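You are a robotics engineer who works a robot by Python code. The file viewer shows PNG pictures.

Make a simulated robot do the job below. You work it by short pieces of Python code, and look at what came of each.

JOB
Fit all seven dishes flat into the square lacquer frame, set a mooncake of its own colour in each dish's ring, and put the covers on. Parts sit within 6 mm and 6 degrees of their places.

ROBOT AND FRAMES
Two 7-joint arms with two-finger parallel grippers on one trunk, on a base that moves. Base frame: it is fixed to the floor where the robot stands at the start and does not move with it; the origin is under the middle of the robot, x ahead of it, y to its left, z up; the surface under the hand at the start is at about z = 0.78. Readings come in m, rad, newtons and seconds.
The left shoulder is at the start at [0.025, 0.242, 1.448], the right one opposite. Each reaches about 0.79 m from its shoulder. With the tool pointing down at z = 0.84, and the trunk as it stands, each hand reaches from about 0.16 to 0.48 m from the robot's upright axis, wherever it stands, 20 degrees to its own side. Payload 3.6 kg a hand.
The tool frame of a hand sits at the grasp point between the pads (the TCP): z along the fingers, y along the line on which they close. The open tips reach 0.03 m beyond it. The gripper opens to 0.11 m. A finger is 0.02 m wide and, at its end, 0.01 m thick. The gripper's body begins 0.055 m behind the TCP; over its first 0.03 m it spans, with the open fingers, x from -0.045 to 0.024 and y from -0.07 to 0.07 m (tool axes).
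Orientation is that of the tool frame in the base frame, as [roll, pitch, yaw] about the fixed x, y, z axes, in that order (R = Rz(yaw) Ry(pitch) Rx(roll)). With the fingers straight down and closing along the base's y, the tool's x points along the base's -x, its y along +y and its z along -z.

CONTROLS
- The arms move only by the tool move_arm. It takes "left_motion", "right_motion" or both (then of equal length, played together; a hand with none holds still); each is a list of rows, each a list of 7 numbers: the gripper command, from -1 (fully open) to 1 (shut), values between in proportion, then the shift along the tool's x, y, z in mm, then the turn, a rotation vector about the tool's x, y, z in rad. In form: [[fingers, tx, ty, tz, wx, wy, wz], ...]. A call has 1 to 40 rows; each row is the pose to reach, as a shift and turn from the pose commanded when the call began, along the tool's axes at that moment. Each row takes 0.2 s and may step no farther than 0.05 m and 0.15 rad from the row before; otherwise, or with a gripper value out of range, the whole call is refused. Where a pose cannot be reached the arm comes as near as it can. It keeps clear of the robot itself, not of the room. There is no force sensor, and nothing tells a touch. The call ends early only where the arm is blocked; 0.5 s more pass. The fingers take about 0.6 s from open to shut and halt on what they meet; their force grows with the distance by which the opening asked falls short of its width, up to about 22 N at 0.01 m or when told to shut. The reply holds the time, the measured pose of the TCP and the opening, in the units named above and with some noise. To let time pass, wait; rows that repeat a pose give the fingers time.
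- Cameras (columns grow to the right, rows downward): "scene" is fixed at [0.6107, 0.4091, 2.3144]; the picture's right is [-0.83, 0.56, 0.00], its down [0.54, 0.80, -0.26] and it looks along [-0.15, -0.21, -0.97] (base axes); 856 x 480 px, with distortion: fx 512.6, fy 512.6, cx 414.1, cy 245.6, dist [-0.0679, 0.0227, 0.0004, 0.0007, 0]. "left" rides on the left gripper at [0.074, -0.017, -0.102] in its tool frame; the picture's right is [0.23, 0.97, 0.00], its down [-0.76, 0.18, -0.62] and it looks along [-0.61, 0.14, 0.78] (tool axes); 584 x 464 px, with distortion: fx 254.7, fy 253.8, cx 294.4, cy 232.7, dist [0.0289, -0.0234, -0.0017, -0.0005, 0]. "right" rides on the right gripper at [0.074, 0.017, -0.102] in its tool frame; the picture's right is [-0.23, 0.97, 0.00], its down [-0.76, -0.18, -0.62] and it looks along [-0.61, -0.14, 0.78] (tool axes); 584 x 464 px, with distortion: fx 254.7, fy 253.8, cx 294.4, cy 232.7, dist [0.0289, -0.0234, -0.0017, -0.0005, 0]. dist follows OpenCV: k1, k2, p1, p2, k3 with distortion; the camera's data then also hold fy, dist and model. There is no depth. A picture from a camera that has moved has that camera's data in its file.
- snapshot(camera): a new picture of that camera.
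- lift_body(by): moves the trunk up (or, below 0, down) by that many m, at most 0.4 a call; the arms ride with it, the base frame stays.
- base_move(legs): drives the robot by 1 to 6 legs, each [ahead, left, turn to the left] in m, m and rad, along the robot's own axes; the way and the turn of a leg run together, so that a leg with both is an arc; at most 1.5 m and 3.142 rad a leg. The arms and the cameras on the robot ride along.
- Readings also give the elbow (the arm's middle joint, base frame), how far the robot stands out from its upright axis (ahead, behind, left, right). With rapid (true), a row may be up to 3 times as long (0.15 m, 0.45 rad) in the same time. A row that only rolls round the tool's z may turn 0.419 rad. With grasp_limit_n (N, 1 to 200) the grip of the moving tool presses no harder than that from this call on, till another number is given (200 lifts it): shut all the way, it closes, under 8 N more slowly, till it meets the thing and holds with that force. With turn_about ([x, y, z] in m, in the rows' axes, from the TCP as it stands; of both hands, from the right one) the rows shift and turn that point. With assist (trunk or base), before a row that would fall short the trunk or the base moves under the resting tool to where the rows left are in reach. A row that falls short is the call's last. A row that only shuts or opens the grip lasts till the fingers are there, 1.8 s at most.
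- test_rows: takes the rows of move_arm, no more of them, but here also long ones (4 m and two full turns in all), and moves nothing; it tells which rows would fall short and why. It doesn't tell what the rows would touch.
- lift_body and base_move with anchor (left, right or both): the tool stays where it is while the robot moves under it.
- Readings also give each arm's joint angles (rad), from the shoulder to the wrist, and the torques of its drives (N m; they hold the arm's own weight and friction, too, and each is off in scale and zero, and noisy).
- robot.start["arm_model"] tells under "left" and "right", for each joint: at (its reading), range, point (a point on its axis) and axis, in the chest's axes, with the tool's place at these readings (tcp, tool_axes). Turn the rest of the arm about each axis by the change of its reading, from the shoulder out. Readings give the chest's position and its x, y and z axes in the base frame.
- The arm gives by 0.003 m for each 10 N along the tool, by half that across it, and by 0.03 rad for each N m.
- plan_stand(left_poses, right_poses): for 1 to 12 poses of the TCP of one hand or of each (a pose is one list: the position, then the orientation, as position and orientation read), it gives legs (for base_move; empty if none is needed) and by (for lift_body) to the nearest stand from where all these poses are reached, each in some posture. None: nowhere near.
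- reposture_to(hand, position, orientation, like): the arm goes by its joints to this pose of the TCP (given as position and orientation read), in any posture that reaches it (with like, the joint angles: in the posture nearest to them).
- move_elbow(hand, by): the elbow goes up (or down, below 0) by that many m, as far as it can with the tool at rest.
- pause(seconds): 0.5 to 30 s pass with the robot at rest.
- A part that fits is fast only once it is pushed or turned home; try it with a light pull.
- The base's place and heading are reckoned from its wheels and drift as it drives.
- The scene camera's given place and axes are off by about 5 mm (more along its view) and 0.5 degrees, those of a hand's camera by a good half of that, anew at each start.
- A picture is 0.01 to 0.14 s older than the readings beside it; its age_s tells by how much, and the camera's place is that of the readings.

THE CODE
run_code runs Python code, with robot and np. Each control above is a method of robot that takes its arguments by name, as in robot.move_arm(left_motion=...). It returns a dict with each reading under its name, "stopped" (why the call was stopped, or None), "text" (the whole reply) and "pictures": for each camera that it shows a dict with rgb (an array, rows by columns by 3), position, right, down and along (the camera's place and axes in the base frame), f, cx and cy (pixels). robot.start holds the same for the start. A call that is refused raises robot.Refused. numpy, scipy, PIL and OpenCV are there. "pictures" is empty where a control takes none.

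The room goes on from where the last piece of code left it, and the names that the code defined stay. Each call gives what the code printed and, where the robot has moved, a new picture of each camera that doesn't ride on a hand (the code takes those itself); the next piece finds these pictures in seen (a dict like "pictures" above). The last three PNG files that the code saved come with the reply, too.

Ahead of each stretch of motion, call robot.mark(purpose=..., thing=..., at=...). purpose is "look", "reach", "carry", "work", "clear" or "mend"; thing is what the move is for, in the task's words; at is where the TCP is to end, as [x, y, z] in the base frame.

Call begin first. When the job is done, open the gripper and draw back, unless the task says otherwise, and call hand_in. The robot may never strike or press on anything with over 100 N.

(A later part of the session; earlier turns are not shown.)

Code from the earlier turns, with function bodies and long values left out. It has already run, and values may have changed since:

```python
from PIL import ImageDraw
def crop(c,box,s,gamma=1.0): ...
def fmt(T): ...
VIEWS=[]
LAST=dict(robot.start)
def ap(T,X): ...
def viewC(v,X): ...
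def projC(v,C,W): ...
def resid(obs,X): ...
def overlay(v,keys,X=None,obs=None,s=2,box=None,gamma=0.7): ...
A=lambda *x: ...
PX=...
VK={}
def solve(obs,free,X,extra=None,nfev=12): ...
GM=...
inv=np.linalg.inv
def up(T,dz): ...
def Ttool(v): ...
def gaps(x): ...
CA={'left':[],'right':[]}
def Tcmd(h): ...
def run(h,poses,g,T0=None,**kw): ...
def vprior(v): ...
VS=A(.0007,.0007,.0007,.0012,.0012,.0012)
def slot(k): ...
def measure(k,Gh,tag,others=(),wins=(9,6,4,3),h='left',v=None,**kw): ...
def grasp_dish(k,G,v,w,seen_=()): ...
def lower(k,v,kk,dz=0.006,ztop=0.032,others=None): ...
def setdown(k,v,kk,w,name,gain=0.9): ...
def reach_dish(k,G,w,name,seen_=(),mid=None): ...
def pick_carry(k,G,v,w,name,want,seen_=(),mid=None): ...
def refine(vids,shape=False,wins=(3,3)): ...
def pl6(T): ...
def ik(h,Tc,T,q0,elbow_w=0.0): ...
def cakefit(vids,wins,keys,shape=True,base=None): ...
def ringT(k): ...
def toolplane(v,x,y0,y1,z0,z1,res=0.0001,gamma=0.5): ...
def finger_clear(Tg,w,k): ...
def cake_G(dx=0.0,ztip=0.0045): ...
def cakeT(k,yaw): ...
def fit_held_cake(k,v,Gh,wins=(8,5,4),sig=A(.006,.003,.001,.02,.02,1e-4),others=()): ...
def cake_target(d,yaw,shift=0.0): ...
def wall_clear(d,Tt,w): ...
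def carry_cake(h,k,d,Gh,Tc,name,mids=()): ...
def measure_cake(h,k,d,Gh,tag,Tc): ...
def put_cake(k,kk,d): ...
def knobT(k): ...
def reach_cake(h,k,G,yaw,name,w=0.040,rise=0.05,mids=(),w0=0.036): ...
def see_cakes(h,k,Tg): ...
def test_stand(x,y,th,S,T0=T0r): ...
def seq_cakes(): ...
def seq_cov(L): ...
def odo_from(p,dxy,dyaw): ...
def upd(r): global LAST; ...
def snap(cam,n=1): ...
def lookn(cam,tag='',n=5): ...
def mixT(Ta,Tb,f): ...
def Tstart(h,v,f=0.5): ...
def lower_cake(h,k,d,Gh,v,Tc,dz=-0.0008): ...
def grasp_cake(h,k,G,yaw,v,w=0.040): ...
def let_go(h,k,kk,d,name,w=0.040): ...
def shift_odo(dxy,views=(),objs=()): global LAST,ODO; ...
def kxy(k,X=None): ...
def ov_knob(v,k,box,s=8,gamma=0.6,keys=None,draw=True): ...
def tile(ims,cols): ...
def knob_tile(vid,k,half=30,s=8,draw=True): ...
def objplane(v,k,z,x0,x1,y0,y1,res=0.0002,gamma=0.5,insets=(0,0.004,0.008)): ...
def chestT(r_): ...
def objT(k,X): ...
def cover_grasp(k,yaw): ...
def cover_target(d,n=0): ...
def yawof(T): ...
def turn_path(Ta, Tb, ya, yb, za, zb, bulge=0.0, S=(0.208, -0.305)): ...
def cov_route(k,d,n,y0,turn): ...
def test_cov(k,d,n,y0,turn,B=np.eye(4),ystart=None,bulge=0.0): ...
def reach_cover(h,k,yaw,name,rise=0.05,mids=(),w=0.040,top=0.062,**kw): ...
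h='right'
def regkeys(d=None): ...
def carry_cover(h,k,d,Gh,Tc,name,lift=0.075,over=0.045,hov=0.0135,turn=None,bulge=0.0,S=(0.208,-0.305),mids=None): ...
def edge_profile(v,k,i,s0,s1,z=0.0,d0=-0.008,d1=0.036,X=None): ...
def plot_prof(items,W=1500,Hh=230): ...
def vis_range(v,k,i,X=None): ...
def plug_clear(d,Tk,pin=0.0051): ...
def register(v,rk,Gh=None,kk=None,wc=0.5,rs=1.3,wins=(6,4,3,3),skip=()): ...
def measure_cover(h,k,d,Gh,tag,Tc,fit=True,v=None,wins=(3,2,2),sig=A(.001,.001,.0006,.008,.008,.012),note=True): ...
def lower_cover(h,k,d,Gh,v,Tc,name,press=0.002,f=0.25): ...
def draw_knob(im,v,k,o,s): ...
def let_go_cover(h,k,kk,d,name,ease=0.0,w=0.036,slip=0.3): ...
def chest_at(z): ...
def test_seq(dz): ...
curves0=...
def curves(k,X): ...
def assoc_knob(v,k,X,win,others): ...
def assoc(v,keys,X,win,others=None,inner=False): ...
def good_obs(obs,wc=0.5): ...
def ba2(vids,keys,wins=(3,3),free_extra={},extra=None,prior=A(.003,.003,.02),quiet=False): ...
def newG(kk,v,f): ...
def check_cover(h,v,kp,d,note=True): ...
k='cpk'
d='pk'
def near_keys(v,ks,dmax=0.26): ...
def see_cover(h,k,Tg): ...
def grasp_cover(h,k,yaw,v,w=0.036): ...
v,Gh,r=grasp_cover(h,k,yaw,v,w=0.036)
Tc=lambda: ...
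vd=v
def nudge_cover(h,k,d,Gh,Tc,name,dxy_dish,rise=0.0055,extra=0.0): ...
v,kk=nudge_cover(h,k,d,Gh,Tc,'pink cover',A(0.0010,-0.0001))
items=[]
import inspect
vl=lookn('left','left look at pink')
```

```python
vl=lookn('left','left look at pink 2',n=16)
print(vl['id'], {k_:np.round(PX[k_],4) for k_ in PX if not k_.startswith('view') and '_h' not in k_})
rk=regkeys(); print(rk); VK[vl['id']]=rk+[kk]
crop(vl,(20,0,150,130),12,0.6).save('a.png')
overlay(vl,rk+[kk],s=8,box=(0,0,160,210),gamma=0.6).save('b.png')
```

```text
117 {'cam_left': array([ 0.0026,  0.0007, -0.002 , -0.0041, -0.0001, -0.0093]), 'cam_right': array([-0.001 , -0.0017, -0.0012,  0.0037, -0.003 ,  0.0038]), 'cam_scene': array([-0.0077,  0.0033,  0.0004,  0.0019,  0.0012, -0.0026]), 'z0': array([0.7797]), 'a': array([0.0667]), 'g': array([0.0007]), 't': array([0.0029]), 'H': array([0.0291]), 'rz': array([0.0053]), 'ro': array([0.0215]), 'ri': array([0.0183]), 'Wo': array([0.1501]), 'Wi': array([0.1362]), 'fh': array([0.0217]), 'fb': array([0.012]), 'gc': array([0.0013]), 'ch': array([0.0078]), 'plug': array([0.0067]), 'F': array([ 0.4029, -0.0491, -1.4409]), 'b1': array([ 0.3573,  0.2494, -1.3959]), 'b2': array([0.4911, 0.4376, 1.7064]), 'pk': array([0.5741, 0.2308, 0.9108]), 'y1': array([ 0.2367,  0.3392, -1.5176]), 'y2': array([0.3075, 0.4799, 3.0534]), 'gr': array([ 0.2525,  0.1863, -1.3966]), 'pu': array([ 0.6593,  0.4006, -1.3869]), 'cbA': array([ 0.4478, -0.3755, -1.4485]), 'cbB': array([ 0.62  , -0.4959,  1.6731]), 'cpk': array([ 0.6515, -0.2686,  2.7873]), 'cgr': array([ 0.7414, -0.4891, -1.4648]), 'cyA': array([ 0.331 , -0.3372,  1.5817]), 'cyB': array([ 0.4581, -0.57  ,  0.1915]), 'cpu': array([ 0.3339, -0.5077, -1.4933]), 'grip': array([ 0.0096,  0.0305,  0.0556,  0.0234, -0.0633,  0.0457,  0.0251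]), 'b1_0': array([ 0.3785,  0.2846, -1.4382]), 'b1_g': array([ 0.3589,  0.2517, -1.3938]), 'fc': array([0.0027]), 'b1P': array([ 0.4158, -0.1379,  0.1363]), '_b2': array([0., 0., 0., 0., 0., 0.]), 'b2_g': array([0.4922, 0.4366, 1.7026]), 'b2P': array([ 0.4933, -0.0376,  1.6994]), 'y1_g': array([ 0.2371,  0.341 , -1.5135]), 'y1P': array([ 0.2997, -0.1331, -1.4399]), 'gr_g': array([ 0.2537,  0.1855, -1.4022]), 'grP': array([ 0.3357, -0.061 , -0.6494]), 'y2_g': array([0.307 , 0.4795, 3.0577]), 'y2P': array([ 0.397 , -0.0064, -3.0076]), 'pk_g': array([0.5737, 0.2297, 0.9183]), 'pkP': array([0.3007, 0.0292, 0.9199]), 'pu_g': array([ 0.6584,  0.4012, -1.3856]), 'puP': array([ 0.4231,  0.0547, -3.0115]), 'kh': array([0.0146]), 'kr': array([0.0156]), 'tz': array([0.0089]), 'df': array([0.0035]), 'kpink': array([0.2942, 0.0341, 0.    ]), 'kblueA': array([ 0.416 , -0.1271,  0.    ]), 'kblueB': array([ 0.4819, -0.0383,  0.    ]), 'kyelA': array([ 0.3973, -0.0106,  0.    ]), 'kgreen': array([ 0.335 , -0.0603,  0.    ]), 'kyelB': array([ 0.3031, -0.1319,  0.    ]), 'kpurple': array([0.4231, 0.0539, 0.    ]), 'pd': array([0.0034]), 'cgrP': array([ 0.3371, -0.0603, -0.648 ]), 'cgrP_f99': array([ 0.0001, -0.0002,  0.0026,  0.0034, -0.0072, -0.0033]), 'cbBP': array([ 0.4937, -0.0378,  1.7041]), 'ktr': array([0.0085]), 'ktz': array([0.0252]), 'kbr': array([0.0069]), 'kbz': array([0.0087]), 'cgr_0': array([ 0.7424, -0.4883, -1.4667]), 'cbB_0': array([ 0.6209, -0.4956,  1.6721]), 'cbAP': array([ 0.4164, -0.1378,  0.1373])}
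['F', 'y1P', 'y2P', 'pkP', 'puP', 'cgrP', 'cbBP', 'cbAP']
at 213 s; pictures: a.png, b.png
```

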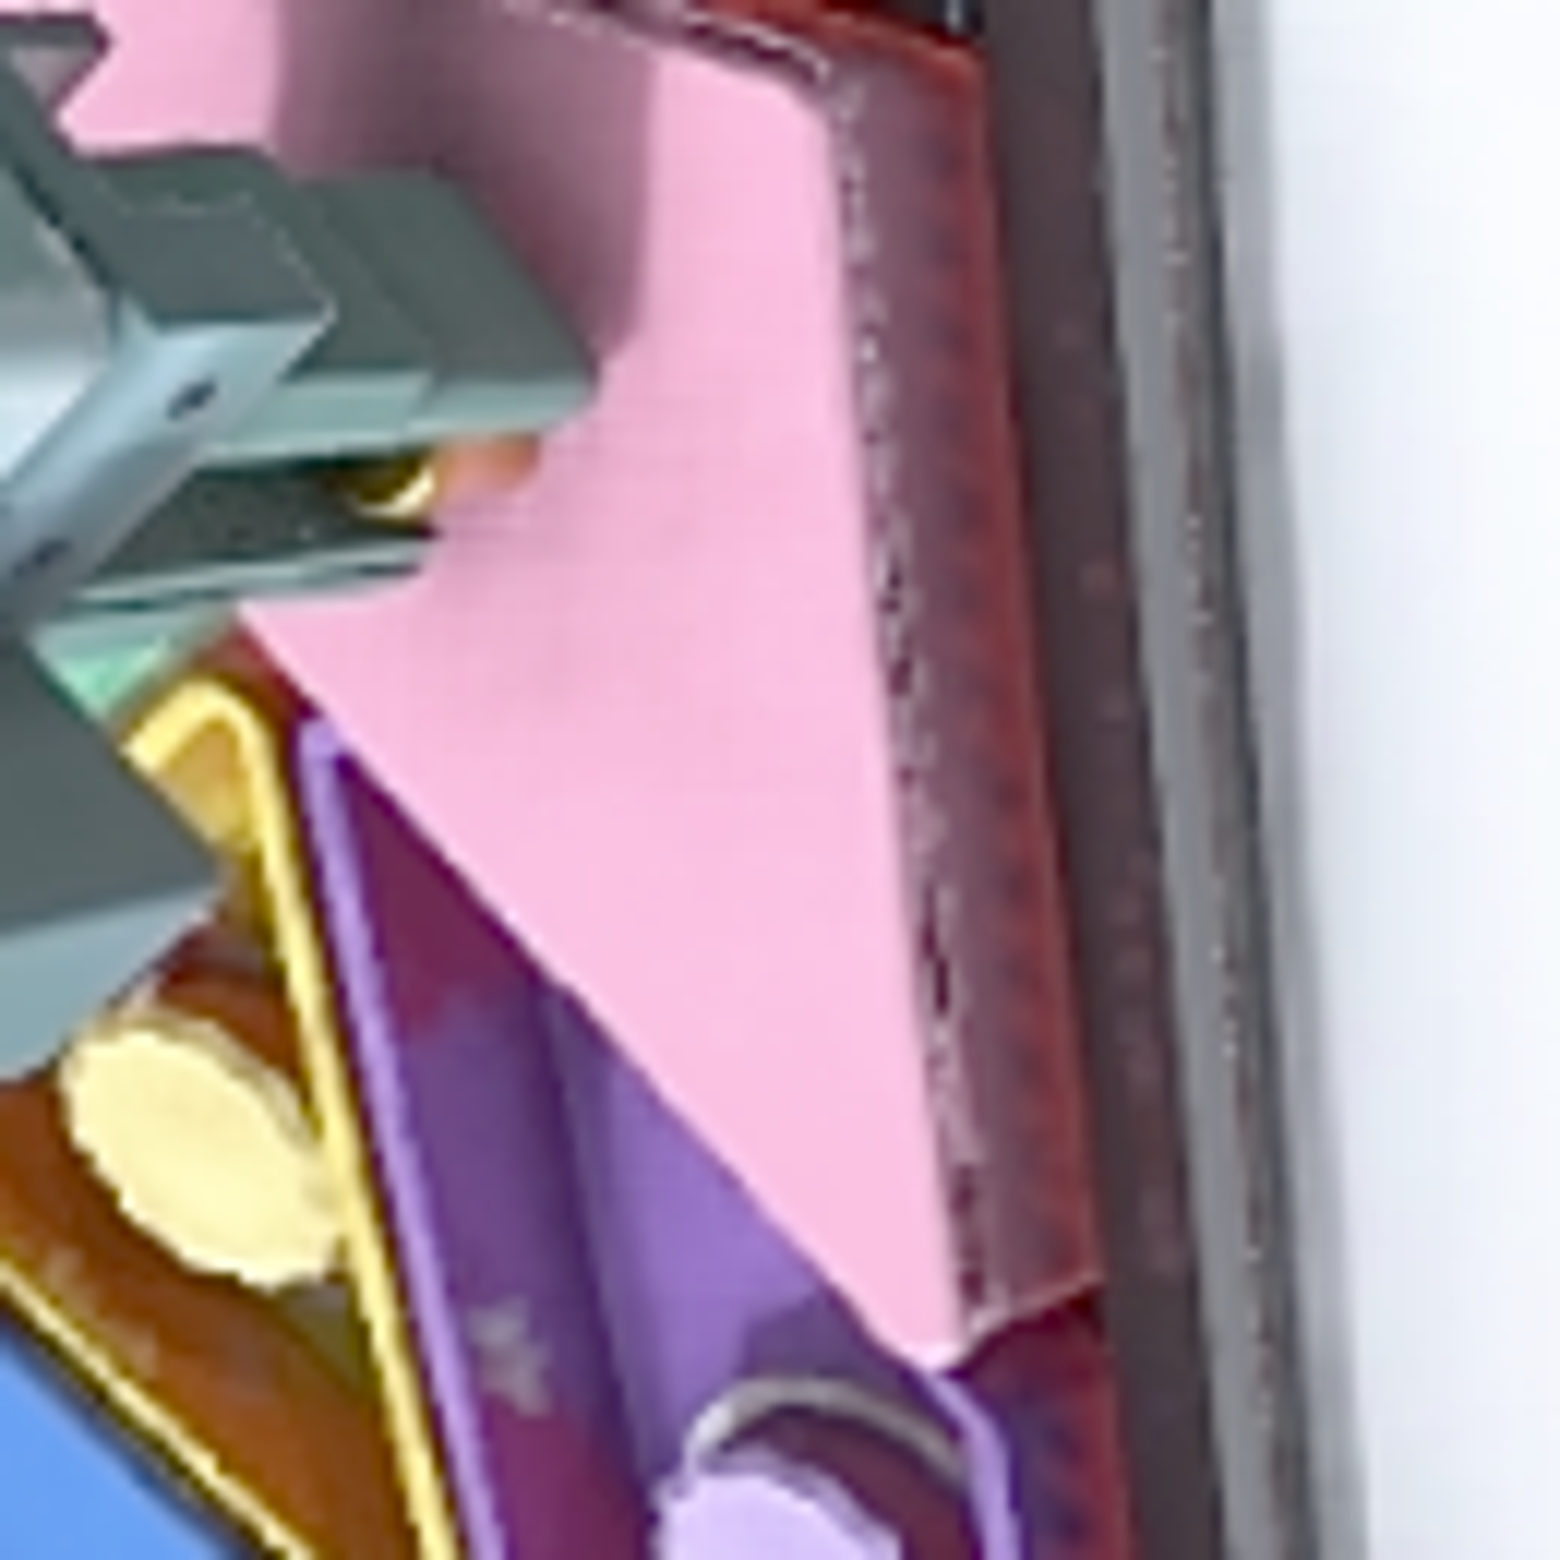

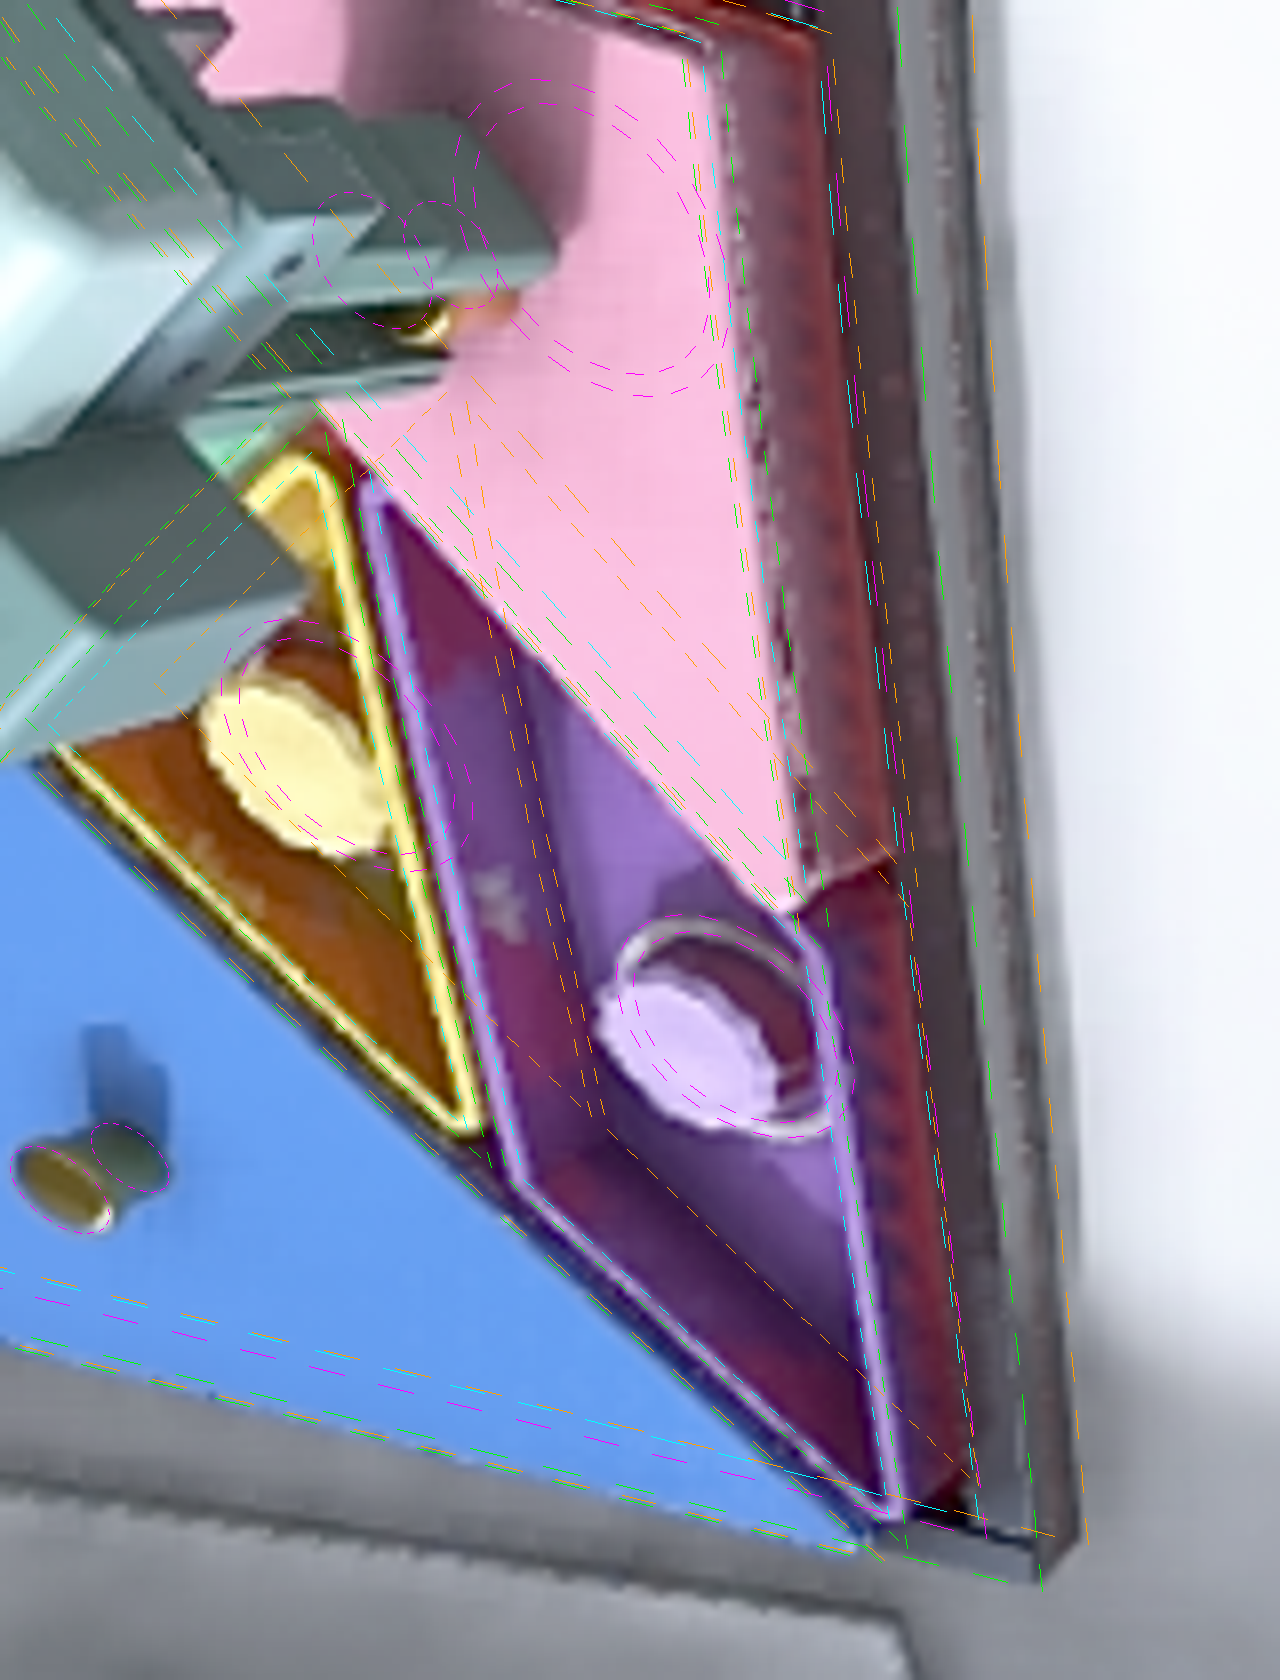

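```python
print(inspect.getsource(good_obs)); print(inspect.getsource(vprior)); print(VS)
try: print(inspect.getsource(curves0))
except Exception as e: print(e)
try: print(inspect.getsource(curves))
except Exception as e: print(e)
rk2=['F','y2P','puP','cbBP']
obs,sd=register(vl,rk2,None,None,1.0,3.0)
print((PX['view%d'%vl['id']]*1000).round(1),(sd*1000).round(1),[(o['k'],o['key'],len(o['s']),round(float(np.median(r_)),2)) for o,r_ in zip(obs,resid(obs,PX))])
PX[kk][:]=0
o2=assoc(vl,[kk],PX,3,others=[kk]); print([(o['k'],o['key'],len(o['s']),np.round(r_[[0,len(r_)//2,-1]],2)) for o,r_ in zip(o2,resid(o2,PX))])
o1=assoc(v,[kk],PX,3,others=[kk]); print([(o['k'],o['key'],len(o['s']),np.round(r_[[0,len(r_)//2,-1]],2)) for o,r_ in zip(o1,resid(o1,PX))])
overlay(vl,rk2+[kk],obs=obs+o2,s=8,box=(0,0,160,210),gamma=0.6).save('b.png')
overlay(v,rk+[kk],obs=o1,s=5,box=(120,0,430,310),gamma=0.6).save('a.png')
```

```text
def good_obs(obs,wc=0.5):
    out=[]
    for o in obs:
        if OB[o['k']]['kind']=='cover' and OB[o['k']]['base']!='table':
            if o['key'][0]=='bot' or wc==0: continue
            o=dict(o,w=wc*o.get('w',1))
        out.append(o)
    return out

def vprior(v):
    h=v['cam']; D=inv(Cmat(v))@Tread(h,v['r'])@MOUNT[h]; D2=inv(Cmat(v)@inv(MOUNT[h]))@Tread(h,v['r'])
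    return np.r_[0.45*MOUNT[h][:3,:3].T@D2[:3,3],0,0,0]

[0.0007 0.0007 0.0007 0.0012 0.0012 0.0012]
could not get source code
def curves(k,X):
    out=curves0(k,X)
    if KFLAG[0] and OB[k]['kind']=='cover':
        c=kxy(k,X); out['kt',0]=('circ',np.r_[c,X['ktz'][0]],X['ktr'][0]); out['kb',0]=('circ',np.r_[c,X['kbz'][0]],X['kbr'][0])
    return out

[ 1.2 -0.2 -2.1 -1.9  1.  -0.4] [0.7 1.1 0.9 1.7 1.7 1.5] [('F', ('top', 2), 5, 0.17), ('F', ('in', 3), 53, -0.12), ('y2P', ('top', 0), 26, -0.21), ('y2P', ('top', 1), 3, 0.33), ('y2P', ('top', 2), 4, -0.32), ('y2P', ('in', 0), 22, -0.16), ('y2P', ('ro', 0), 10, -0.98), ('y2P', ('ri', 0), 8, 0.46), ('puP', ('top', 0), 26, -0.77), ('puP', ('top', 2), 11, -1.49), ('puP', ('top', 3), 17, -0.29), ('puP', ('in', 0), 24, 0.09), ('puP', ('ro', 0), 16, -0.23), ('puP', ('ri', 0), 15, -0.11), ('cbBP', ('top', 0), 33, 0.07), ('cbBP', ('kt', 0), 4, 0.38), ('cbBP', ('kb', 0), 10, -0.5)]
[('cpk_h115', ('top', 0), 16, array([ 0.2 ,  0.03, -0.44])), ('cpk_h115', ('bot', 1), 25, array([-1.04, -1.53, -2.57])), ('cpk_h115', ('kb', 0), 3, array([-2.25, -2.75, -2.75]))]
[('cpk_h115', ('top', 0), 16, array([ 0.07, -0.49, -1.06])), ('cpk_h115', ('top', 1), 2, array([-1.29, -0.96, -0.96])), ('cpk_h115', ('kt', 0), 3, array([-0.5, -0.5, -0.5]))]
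at 213 s; pictures: b.png, a.png
```

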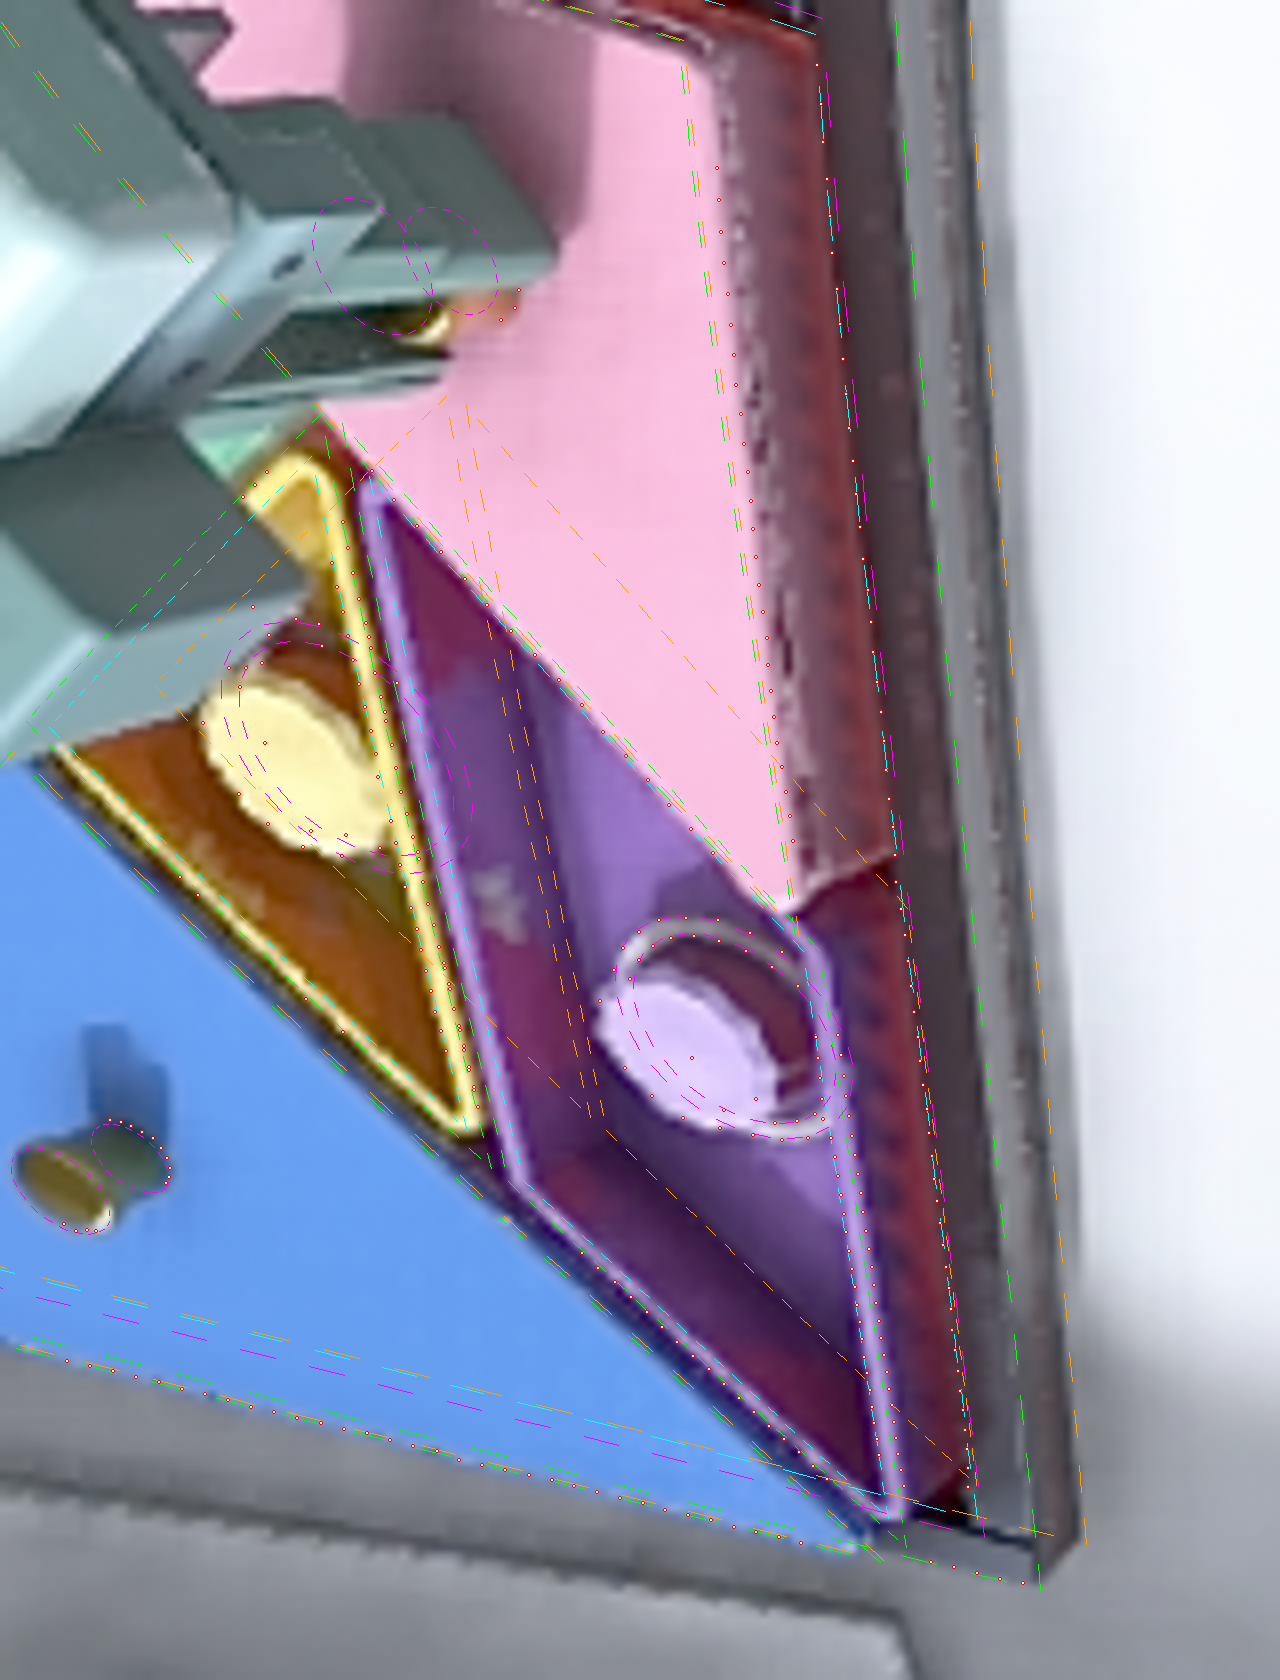

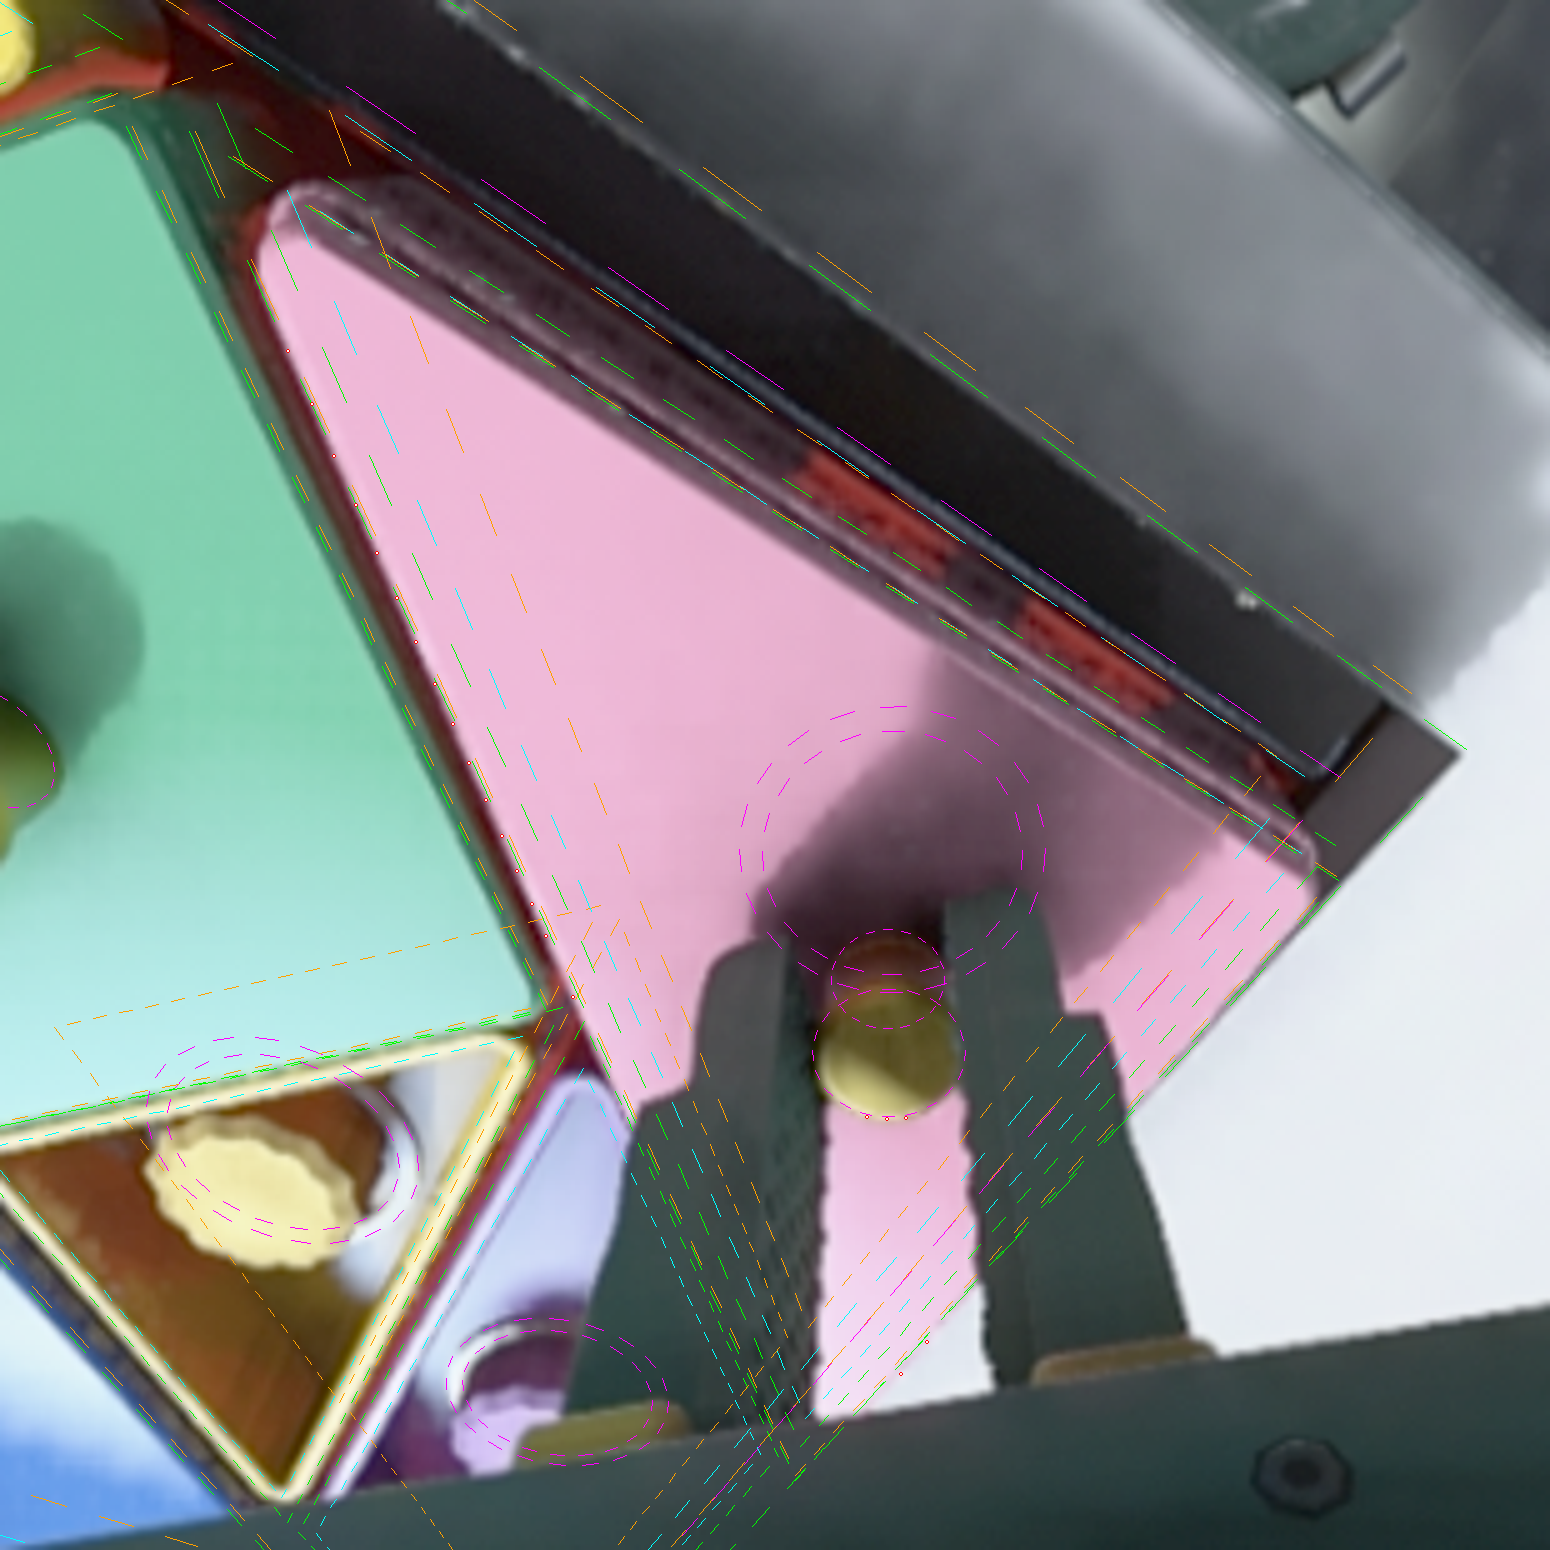

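```python
print(GM, PX['grip'])
Tt=Ttool(v); s=12; o=np.array([20,0])
im=crop(vl,(20,0,130,90),s,0.6); dr=ImageDraw.Draw(im); C=viewC(vl,PX)
def line3(P,Q,col):
    uv=(projC(vl,C,ap(Tt,np.linspace(P,Q,12)))+0.5-o)*s
    for p in uv: dr.ellipse([p[0]-1.5,p[1]-1.5,p[0]+1.5,p[1]+1.5],fill=col)
wd=LAST['right_width']; print(wd)
for sg_ in (-1,1):
    for yy in (wd/2,wd/2+0.01):
        for xx in (-0.01,0.01): line3(A(xx,sg_*yy,0.0),A(xx,sg_*yy,0.03),(255,0,0))
        line3(A(-0.01,sg_*yy,0.03),A(0.01,sg_*yy,0.03),(255,255,0))
    for xx in (-0.01,0.01): line3(A(xx,sg_*wd/2,0.03),A(xx,sg_*(wd/2+0.01),0.03),(255,255,0))
draw_knob(im,vl,kk,o,s)
im.save('a.png')
print(ap(inv(Tt),C[:3,3]))
```

```text
{'left': array([[194.4, 155. ],
       [194.5, 185.6],
       [383. , 197.4],
       [370.2, 221.6],
       [111.2, 267.4],
       [203.6, 281.6],
       [393.8, 310.7],
       [461.5, 321.1]]), 'right': array([[203.4, 202.6],
       [216.7, 227.5],
       [393.3, 161.2],
       [393.2, 192.5],
       [119.9, 332.6],
       [188. , 322.8],
       [380. , 294.9],
       [473.9, 281.4]])} [ 0.00963061  0.03054272  0.05564128  0.023354   -0.06333056  0.0456984
  0.02505623]
0.0171
[-0.13110709  0.2590054  -0.35562819]
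at 213 s; pictures: a.png
```

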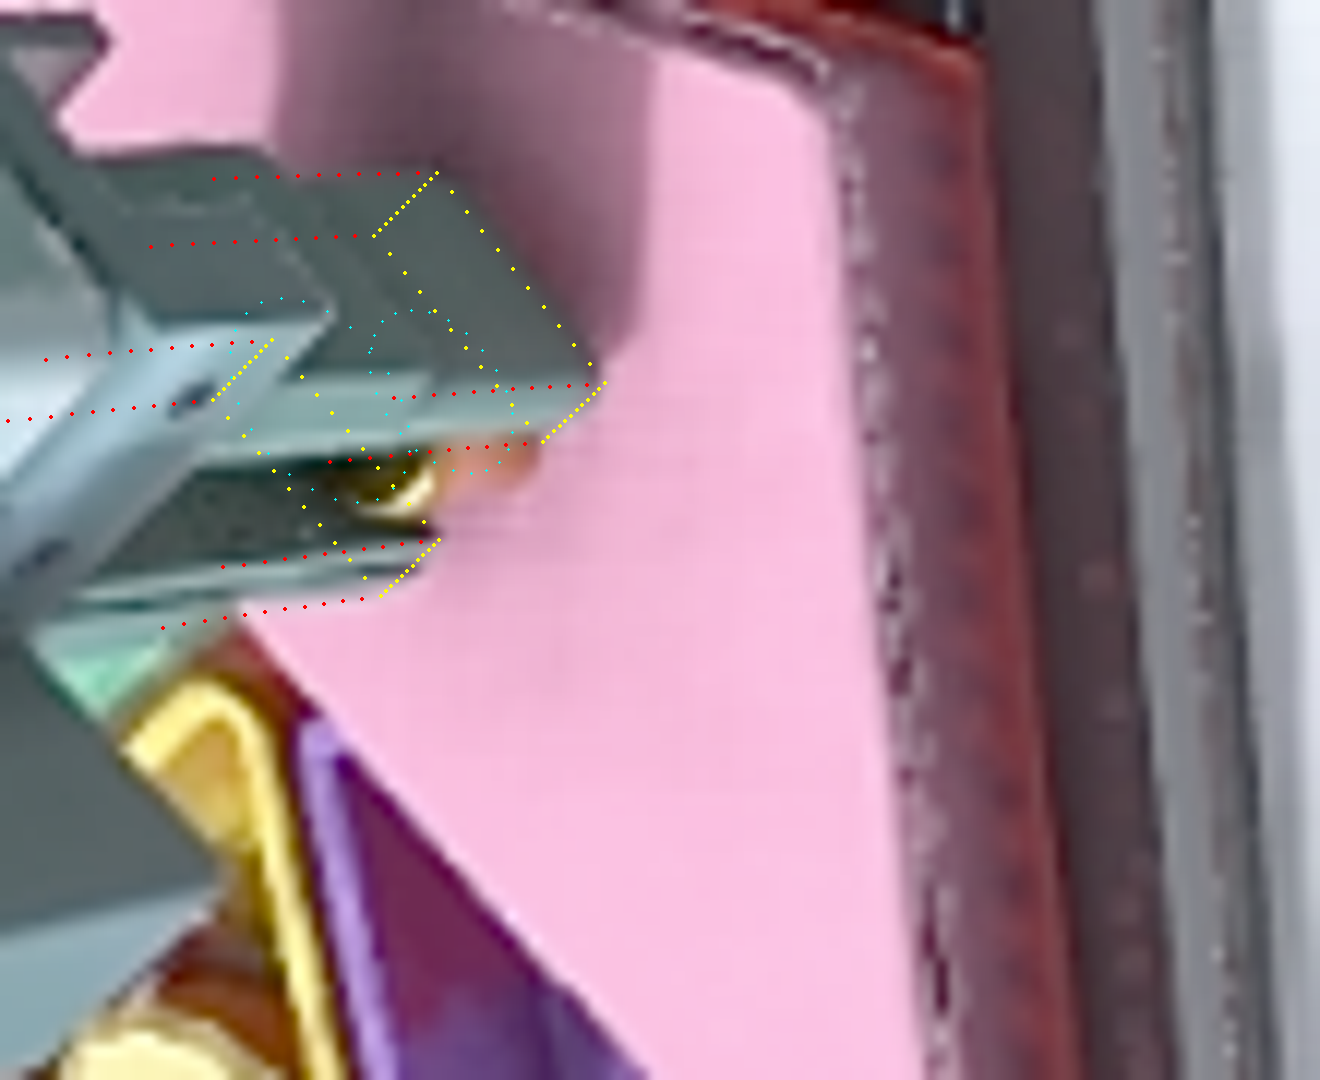

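```python
PX[kk][:]=0
for win in (3,3,2):
    oo=[o for o in assoc(vl,[kk],PX,win,others=[kk])+assoc(v,[kk],PX,win,others=[kk]) if o['key'][0]!='bot']
    sdk=solve(oo,{kk:(np.zeros(6),A(.003,.003,.004,.005,.005,.01))},PX,nfev=5)
print('slip',(PX[kk]*[1000,1000,1000,57.3,57.3,57.3]).round(1),(sdk[kk]*[1000,1000,1000,57.3,57.3,57.3]).round(1),[(o['v']['id'],o['key'],len(o['s']),round(float(np.median(r_)),2)) for o,r_ in zip(oo,resid(oo,PX))])
print(fmt(inv(Tc())@objT(kk,PX)),plug_clear(d,objT(kk,PX)))
```

```text
slip [ 3.2 -0.9 -1.2 -0.2 -0.4 -0.1] [0.2 0.2 0.3 0.3 0.2 0.1] [(117, ('top', 0), 17, -0.06), (117, ('kt', 0), 7, 0.88), (117, ('kb', 0), 5, 0.34), (115, ('top', 0), 15, -0.08), (115, ('top', 1), 3, -0.15), (115, ('kt', 0), 3, 1.84)]
([3.6, -1.8, 2.2], [-0.21, -0.52, -0.04]) ([-0.4, 0.2, 5.3], [-1.8, -0.3, -1.4])
at 213 s; pictures: none, as the robot has not moved
```

```python
PX[kk][:]=0
for win in (3,3,2):
    oo=[o for o in assoc(vl,[kk],PX,win,others=[kk])+assoc(v,[kk],PX,win,others=[kk]) if o['key'][0] in('kt','kb')]
    o1=[dict(o,w=0.25) for o in assoc(v,[kk],PX,win,others=[kk]) if o['key']==('top',0)]
    sdk=solve(oo+o1,{kk:(np.zeros(6),A(.003,.001,.004,.002,.002,.005))},PX,nfev=5)
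print('slip',(PX[kk]*[1000,1000,1000,57.3,57.3,57.3]).round(1),(sdk[kk]*[1000,1000,1000,57.3,57.3,57.3]).round(1),[(o['v']['id'],o['key'],len(o['s']),round(float(np.median(r_)),2)) for o,r_ in zip(oo+o1,resid(oo+o1,PX))])
print(fmt(inv(Tc())@objT(kk,PX)),plug_clear(d,objT(kk,PX)))
s=12;o=np.array([20,0]); im=overlay(vl,[kk],obs=oo[:2],s=s,box=(20,0,130,120),gamma=0.6); im.save('a.png')
overlay(v,[kk],obs=oo[2:]+o1,s=5,box=(120,0,430,310),gamma=0.6).save('b.png')
# knob close-ups of all four grips
tile([crop(VIEWS[i],(270,175,330,235),8,0.6) for i in (96,101,107,112,98,103,109,115)],4).save('c.png')
```

```text
slip [ 2.5 -1.7 -3.2  0.   0.  -0.1] [0.2 0.3 0.3 0.1 0.1 0.3] [(117, ('kt', 0), 7, 0.35), (117, ('kb', 0), 6, 0.22), (115, ('kt', 0), 3, 0.09), (115, ('top', 0), 16, 0.04)]
([2.9, -2.6, 0.2], [-0.04, -0.13, -0.03]) ([-1.1, 1.2, 5.3], [-3.3, -2.9, -3.2])
at 213 s; pictures: a.png, b.png, c.png
```

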